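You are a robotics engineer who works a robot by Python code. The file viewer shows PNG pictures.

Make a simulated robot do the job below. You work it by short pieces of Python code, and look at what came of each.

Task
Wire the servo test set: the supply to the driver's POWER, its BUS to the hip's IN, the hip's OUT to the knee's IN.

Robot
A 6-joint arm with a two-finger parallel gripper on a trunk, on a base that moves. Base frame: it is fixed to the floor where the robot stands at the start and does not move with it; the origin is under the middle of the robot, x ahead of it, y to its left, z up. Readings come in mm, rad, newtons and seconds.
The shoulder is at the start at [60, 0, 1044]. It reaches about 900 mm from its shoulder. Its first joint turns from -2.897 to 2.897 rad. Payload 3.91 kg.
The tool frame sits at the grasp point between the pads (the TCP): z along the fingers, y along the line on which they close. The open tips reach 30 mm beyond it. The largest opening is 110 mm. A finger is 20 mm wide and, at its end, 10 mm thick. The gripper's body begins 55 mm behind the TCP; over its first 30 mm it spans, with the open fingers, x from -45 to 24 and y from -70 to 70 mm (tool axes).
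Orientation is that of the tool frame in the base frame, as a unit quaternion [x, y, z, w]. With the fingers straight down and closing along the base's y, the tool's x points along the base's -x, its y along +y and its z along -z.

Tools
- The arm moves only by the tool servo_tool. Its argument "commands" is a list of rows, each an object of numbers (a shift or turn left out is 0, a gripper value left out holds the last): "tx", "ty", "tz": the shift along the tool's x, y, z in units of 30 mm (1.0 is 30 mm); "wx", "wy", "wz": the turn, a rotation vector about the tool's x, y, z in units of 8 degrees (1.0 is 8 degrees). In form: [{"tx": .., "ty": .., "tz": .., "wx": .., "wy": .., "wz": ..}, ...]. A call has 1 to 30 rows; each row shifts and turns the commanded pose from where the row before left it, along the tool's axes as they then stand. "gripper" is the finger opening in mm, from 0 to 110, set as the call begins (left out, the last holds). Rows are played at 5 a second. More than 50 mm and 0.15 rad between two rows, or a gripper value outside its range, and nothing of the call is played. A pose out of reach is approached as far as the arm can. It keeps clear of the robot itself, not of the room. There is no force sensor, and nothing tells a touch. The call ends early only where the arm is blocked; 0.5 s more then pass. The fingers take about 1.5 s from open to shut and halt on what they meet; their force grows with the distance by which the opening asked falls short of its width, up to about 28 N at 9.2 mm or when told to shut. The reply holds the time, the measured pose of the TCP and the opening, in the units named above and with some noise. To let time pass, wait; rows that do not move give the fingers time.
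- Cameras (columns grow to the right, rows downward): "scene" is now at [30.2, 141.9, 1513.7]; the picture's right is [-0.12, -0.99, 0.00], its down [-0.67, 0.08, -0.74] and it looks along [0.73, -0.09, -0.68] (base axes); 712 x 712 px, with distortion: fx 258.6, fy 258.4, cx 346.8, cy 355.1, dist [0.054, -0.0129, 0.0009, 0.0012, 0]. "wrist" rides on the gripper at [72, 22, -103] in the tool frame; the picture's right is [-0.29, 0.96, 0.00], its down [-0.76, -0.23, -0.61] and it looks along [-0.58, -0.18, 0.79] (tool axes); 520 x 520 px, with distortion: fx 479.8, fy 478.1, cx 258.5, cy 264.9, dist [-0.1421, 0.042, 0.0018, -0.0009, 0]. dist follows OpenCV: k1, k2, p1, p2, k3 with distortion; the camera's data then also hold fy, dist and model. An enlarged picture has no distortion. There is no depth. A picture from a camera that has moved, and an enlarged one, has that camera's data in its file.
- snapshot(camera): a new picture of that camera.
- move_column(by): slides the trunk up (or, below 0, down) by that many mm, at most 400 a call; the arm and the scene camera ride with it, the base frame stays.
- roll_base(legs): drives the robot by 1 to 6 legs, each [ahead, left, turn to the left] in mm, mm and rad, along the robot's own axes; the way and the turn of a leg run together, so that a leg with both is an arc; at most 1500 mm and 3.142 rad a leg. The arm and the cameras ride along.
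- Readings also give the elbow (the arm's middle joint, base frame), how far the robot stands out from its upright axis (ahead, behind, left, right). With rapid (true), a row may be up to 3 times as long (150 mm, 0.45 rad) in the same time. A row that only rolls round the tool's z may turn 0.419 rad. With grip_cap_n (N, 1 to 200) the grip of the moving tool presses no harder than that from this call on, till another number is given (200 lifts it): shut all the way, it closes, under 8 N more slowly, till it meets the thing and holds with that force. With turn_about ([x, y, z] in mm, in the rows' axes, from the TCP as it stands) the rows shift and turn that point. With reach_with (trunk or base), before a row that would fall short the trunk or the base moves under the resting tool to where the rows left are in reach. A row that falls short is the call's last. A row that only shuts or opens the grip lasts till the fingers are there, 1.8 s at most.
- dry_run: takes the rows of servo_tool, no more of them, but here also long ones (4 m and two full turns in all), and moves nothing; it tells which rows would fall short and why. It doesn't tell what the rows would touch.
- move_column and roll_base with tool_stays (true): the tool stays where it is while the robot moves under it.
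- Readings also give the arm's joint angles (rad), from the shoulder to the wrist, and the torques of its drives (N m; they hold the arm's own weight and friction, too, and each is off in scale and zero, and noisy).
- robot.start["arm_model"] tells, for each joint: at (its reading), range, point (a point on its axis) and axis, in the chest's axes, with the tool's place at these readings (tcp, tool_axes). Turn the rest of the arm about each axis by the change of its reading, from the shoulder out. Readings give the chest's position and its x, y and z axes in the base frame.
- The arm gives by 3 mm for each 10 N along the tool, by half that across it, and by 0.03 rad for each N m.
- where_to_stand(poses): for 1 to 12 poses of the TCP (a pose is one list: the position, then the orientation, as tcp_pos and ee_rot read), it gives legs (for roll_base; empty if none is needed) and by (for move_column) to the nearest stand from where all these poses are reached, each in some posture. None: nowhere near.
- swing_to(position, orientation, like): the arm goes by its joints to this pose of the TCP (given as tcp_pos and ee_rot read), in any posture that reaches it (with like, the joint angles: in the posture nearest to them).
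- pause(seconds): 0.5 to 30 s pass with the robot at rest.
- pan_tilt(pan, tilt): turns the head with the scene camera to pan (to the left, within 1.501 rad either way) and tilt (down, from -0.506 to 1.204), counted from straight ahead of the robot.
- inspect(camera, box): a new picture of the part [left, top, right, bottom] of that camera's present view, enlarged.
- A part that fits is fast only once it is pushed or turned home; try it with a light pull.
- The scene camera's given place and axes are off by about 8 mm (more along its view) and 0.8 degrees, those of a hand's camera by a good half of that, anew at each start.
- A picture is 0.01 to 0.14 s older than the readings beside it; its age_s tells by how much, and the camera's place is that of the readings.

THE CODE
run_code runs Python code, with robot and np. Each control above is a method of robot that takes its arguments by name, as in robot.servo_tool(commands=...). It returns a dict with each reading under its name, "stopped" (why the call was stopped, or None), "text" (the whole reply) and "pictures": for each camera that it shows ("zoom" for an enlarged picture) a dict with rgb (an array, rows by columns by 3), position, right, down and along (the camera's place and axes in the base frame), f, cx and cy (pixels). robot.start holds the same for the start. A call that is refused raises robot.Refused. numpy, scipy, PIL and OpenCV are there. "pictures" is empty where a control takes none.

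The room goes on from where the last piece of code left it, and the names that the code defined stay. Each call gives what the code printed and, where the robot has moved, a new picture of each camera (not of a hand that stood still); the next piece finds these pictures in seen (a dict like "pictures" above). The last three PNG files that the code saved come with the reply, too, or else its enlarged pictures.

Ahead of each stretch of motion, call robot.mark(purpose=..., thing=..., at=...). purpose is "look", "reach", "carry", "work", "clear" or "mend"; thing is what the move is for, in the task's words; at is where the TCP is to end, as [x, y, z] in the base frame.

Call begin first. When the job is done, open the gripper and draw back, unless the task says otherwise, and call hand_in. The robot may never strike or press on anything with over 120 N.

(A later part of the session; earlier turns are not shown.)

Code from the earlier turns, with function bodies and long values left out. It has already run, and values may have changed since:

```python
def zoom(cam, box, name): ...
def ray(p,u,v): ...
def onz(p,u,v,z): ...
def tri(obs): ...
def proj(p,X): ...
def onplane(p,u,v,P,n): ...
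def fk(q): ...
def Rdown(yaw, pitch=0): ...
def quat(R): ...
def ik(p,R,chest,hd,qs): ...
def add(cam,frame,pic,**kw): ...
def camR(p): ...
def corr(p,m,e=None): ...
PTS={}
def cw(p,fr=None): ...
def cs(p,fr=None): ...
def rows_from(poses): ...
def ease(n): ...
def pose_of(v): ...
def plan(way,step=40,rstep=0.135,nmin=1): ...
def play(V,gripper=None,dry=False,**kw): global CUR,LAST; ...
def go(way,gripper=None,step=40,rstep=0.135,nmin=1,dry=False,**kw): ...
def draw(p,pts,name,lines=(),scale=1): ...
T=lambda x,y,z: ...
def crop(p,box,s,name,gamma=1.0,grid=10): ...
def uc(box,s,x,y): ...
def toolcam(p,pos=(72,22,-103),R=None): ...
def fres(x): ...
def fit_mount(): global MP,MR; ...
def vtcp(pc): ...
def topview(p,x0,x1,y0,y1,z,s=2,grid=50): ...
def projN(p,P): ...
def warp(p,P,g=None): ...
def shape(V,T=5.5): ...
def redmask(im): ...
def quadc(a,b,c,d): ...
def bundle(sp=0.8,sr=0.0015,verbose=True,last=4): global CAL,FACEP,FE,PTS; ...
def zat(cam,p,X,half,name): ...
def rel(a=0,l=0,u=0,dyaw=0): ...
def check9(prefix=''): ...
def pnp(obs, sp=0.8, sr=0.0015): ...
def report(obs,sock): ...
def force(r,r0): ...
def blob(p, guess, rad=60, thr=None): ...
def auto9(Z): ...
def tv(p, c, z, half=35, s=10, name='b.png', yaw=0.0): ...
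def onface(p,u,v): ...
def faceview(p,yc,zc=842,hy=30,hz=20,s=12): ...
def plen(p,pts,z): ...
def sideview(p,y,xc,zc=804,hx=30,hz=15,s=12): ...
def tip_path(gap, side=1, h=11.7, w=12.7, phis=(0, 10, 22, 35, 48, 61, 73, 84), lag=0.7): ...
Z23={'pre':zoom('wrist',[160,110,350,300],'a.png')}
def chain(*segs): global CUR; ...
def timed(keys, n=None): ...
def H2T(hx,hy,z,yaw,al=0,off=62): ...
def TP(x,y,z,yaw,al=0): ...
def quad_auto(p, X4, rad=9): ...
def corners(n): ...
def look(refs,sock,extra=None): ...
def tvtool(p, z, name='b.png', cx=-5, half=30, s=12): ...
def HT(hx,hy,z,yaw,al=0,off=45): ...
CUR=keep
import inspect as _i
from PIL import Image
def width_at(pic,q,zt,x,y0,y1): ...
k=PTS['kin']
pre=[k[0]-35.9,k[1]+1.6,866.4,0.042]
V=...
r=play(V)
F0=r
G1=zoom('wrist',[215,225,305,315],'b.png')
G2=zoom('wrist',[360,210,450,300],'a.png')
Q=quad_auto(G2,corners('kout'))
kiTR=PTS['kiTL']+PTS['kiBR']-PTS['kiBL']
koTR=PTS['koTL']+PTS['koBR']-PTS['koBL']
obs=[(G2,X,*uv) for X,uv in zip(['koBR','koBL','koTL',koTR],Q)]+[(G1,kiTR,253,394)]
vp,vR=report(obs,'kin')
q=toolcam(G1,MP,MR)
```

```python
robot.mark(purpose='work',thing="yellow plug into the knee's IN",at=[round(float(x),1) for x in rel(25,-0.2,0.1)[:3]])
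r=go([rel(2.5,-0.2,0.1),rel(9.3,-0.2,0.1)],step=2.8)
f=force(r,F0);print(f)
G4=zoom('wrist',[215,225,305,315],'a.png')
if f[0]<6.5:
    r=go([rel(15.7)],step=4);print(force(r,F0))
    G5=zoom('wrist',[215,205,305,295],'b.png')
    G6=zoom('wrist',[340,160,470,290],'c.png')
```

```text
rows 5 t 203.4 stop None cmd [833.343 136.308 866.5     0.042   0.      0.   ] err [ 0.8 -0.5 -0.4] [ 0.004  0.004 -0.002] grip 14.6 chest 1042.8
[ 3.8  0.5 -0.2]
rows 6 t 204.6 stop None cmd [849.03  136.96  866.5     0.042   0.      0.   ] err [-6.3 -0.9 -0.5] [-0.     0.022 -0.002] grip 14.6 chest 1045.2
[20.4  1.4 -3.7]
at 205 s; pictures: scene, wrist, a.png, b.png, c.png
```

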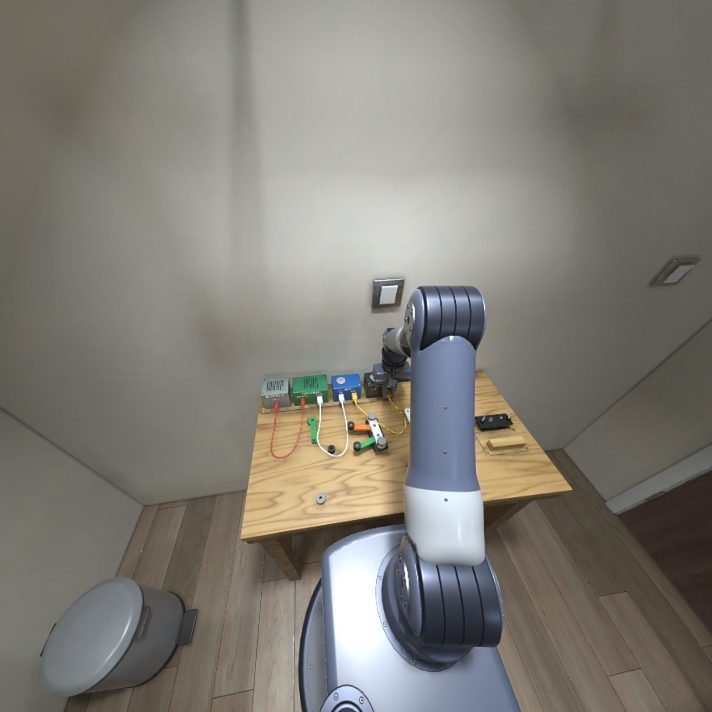

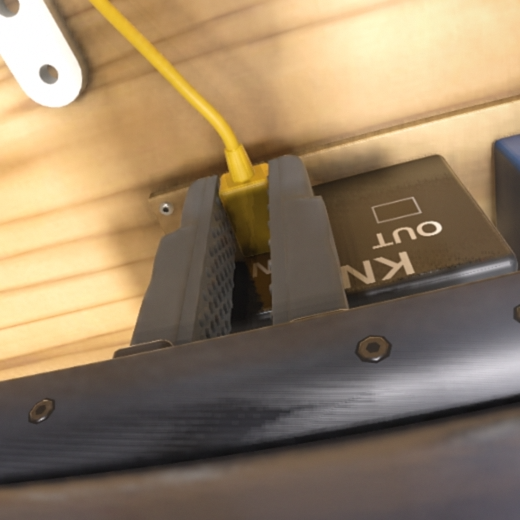

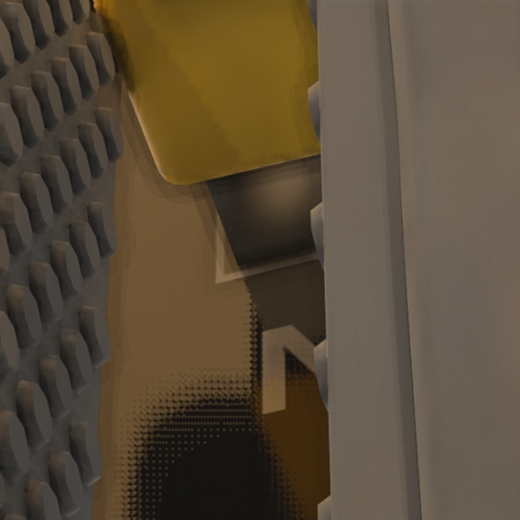

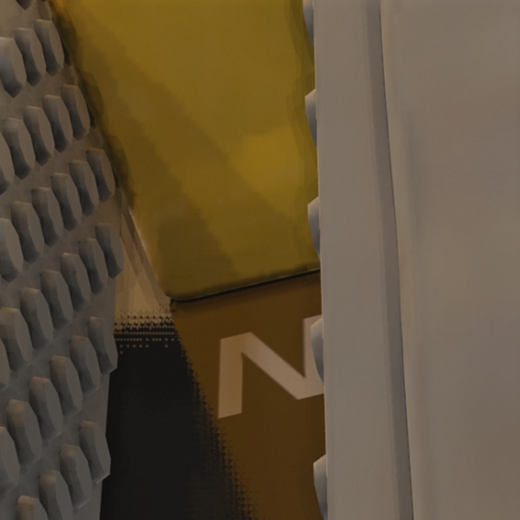

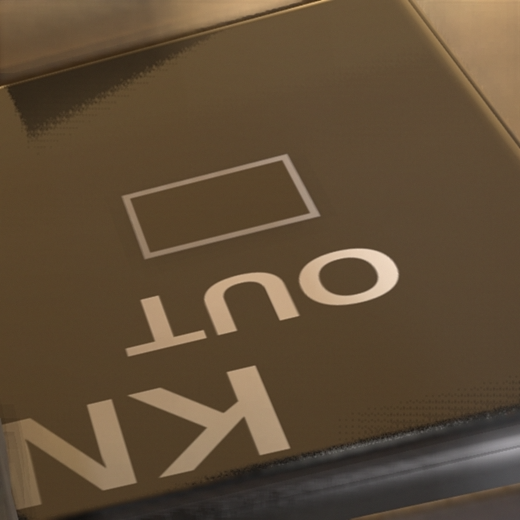

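```python
Q=quad_auto(G6,corners('kout'))
vp,vR=report([(G6,X,*uv) for X,uv in zip(['koBR','koBL','koTL',koTR],Q)],'kin')
robot.mark(purpose='work',thing="light pull on the plug in the knee's IN",at=[round(float(x),1) for x in rel(-11.3)[:3]])
r=go([rel(-11.3)],step=4);print(force(r,F0))
G7=zoom('wrist',[215,205,305,295],'a.png')
G8=zoom('wrist',[340,160,470,290],'c.png')
Q=quad_auto(G8,corners('kout'))
vp,vR=report([(G8,X,*uv) for X,uv in zip(['koBR','koBL','koTL',koTR],Q)],'kin')
```

```text
e [-0.6031  0.4192 -0.7174 -0.      0.0006  0.0003] res [ 0.1 -0.3 -0.4 -0.3 -0.4 -0.1  0.7  0.5]
vtcp-cmd [-4.98 -2.72 -3.71] rot [-0.0023  0.0209 -0.0031] socket in tool [-16.46  -0.32  26.87]
rows 4 t 205.7 stop None cmd [837.739 136.491 866.5     0.042   0.      0.   ] err [ 4.9 -0.9 -1.8] [-0.004 -0.004 -0.002] grip 14.6 chest 1043.5
[-4.4  1.9  1.8]
e [-0.0137 -0.466  -0.2331 -0.0004  0.0003  0.    ] res [ 0.1 -0.2 -0.3 -0.7 -0.3  0.2  0.5  0.6]
vtcp-cmd [ 5.63 -2.2  -4.22] rot [-0.0035 -0.0022 -0.0048] socket in tool [-16.51  -0.31  26.73]
at 206 s; pictures: scene, wrist, a.png, c.png
```

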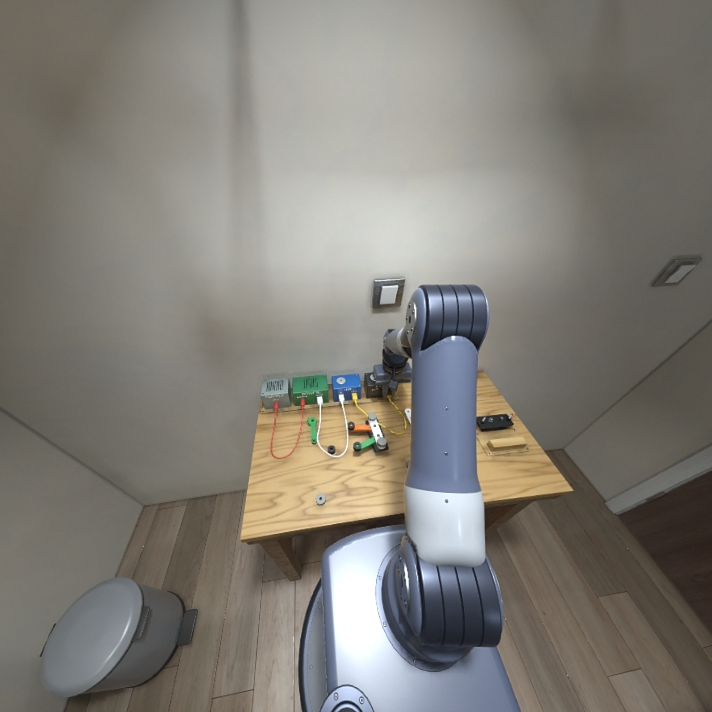

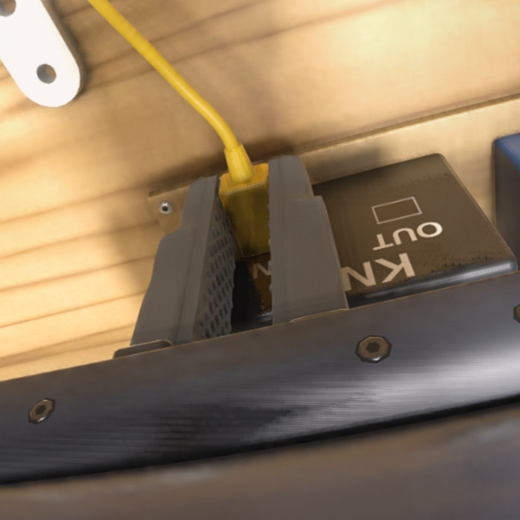

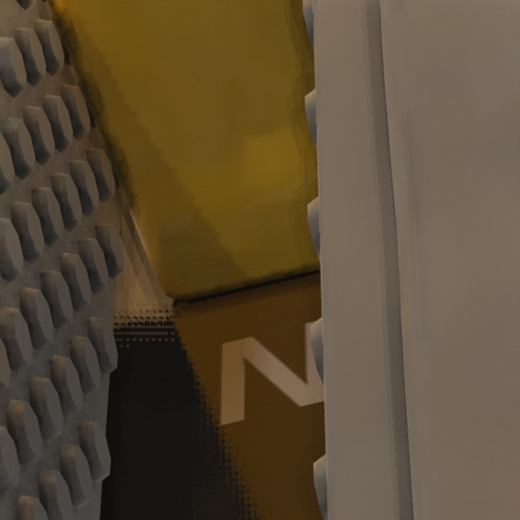

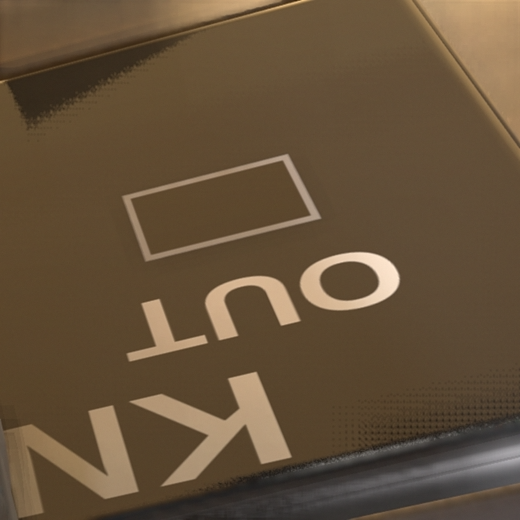

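```python
robot.mark(purpose='clear',thing="yellow plug in the knee's IN",at=[780,165,1010])
c=CUR.copy()
V=timed([(2,[c[0]+0.8,c[1],c[2]+0.3,0.042]),(4,[836.5,136.6,893,0.042]),(7,[812,148,965,0.042]),(10,[780,165,1010,0.042])])
r=play(V,gripper=60)
zf=zoom('scene',[250,350,430,530],'a.png')
zg=zoom('scene',[325,370,405,420],'b.png')
zh=zoom('scene',[258,370,338,420],'c.png')
```

```text
max step 28.8 0.0
rows 10 t 209.3 stop None cmd [ 780.     165.    1010.       0.042    0.       0.   ] err [ 1.4  0.2 -0.8] [-0.004 -0.002 -0.002] grip 60.0 chest 1044.6
at 209 s; pictures: scene, wrist, a.png, b.png, c.png
```

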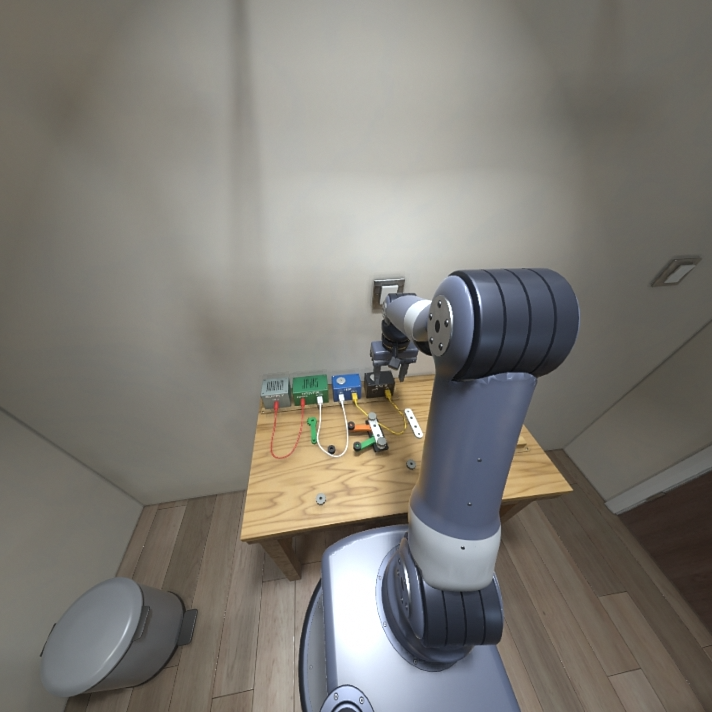

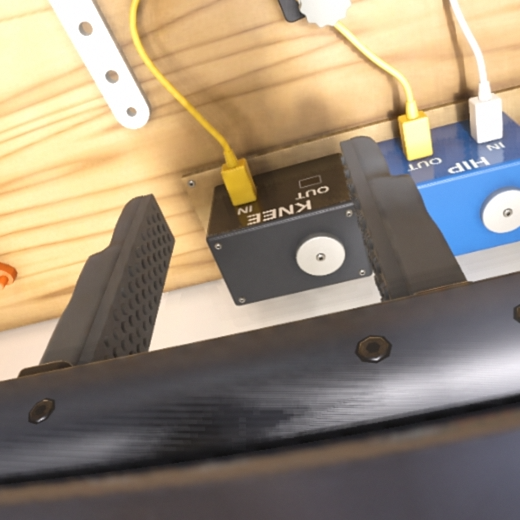

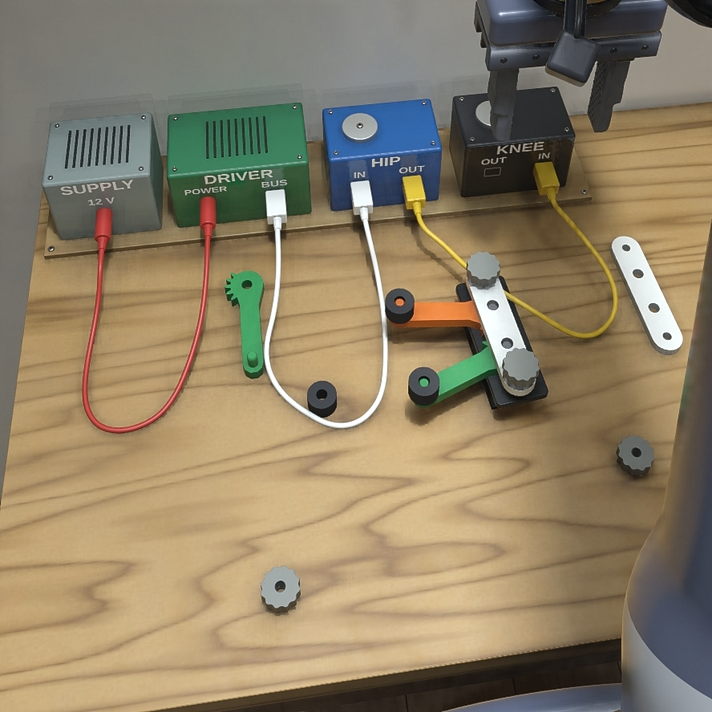

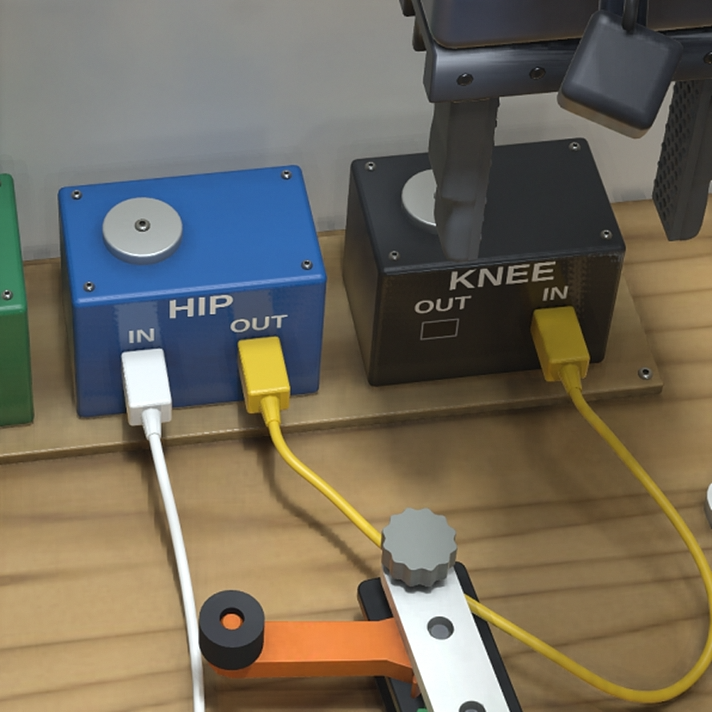

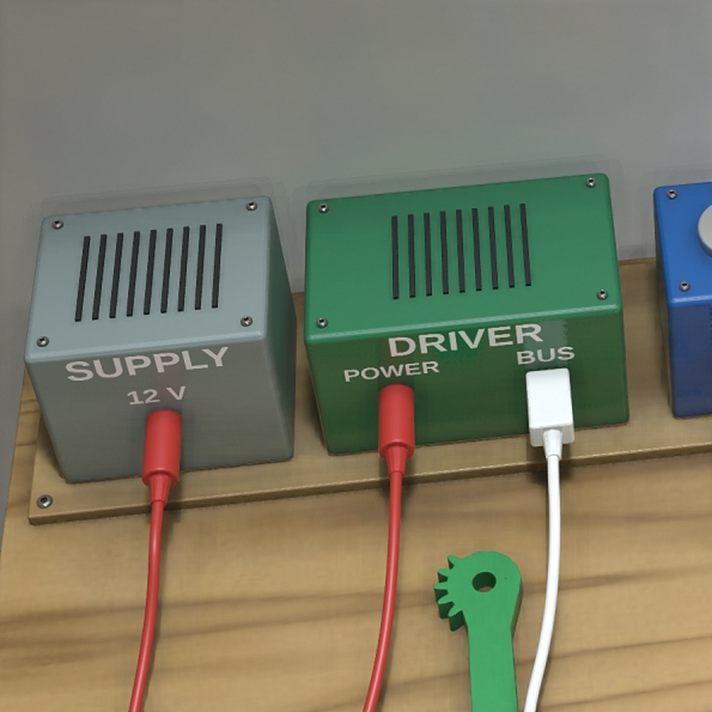

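```python
H1=zoom('wrist',[390,80,510,200],'a.png')
H2=zoom('wrist',[195,140,285,230],'c.png')
print(Z23.keys())
zl=zoom('scene',[250,365,420,535],'x.png')
a=topview(cs(Z23['L']),480,900,20,580,805,s=1.4);b=topview(cs(zl),480,900,20,580,805,s=1.4)
Image.fromarray(np.hstack([a,b])).save('b.png')
Image.fromarray(H1['rgb']).save('a.png');Image.fromarray(H2['rgb']).save('c.png')
```

```text
dict_keys(['pre', 'p', 'L'])
at 209 s; pictures: b.png, a.png, c.png
```

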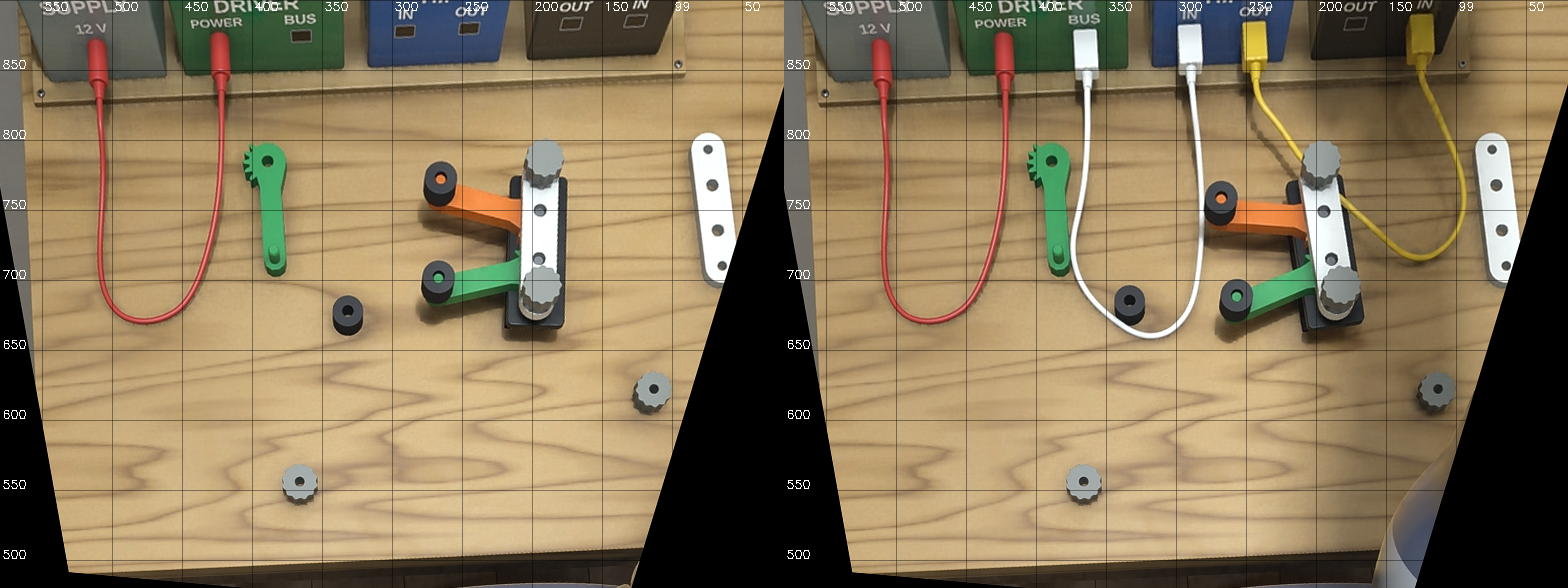

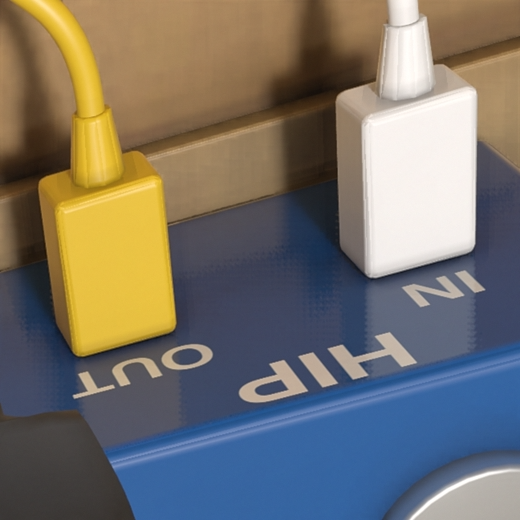

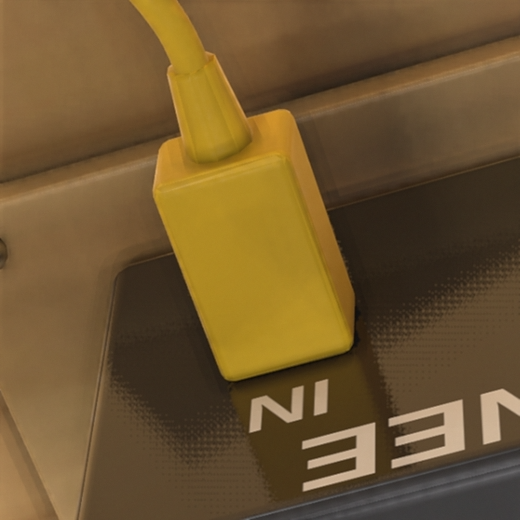

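```python
p0=robot.start['pictures']['scene']
s=robot.snapshot(camera='scene')['pictures']['scene']
a=topview(p0,450,960,-380,600,802,s=1.2);b=topview(cs(s),450,960,-380,600,802,s=1.2)
Image.fromarray(np.vstack([a,b])).save('b.png')
zoom('scene',[455,385,555,485],'a.png');zoom('scene',[365,270,415,320],'c.png');
```

```text
at 209 s; pictures: b.png, a.png, c.png
```

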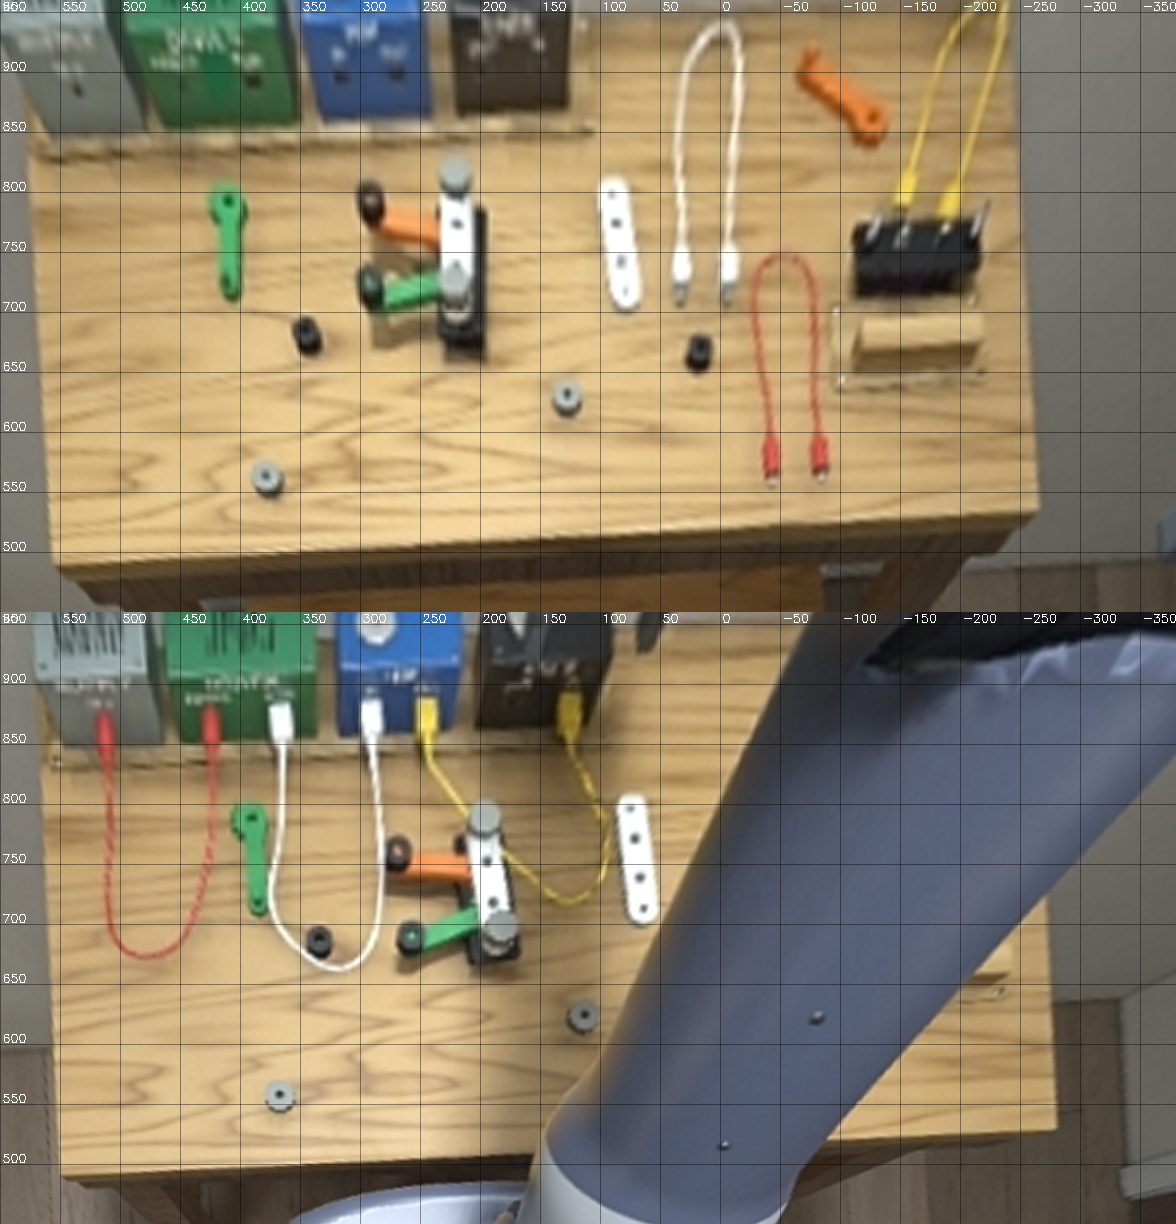

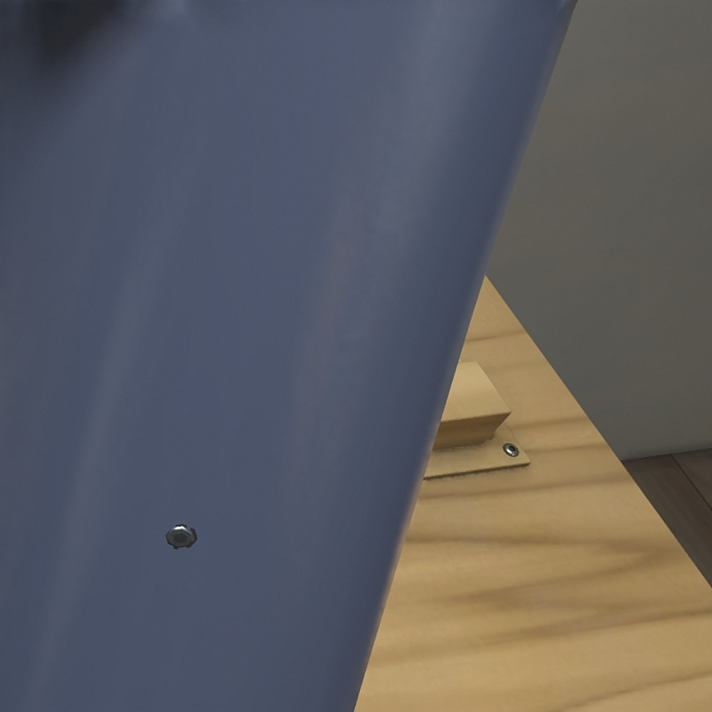

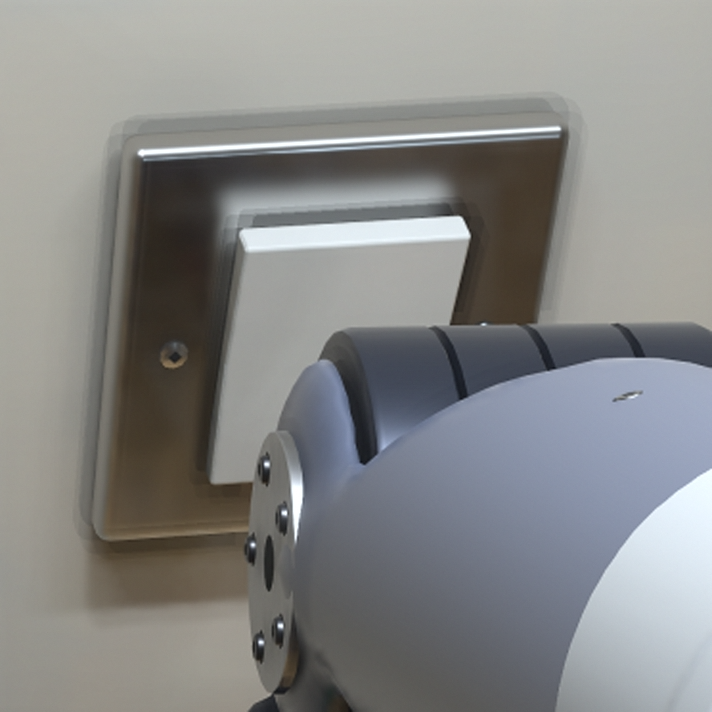

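Request:
hand_in()

```text
Handed in.
```

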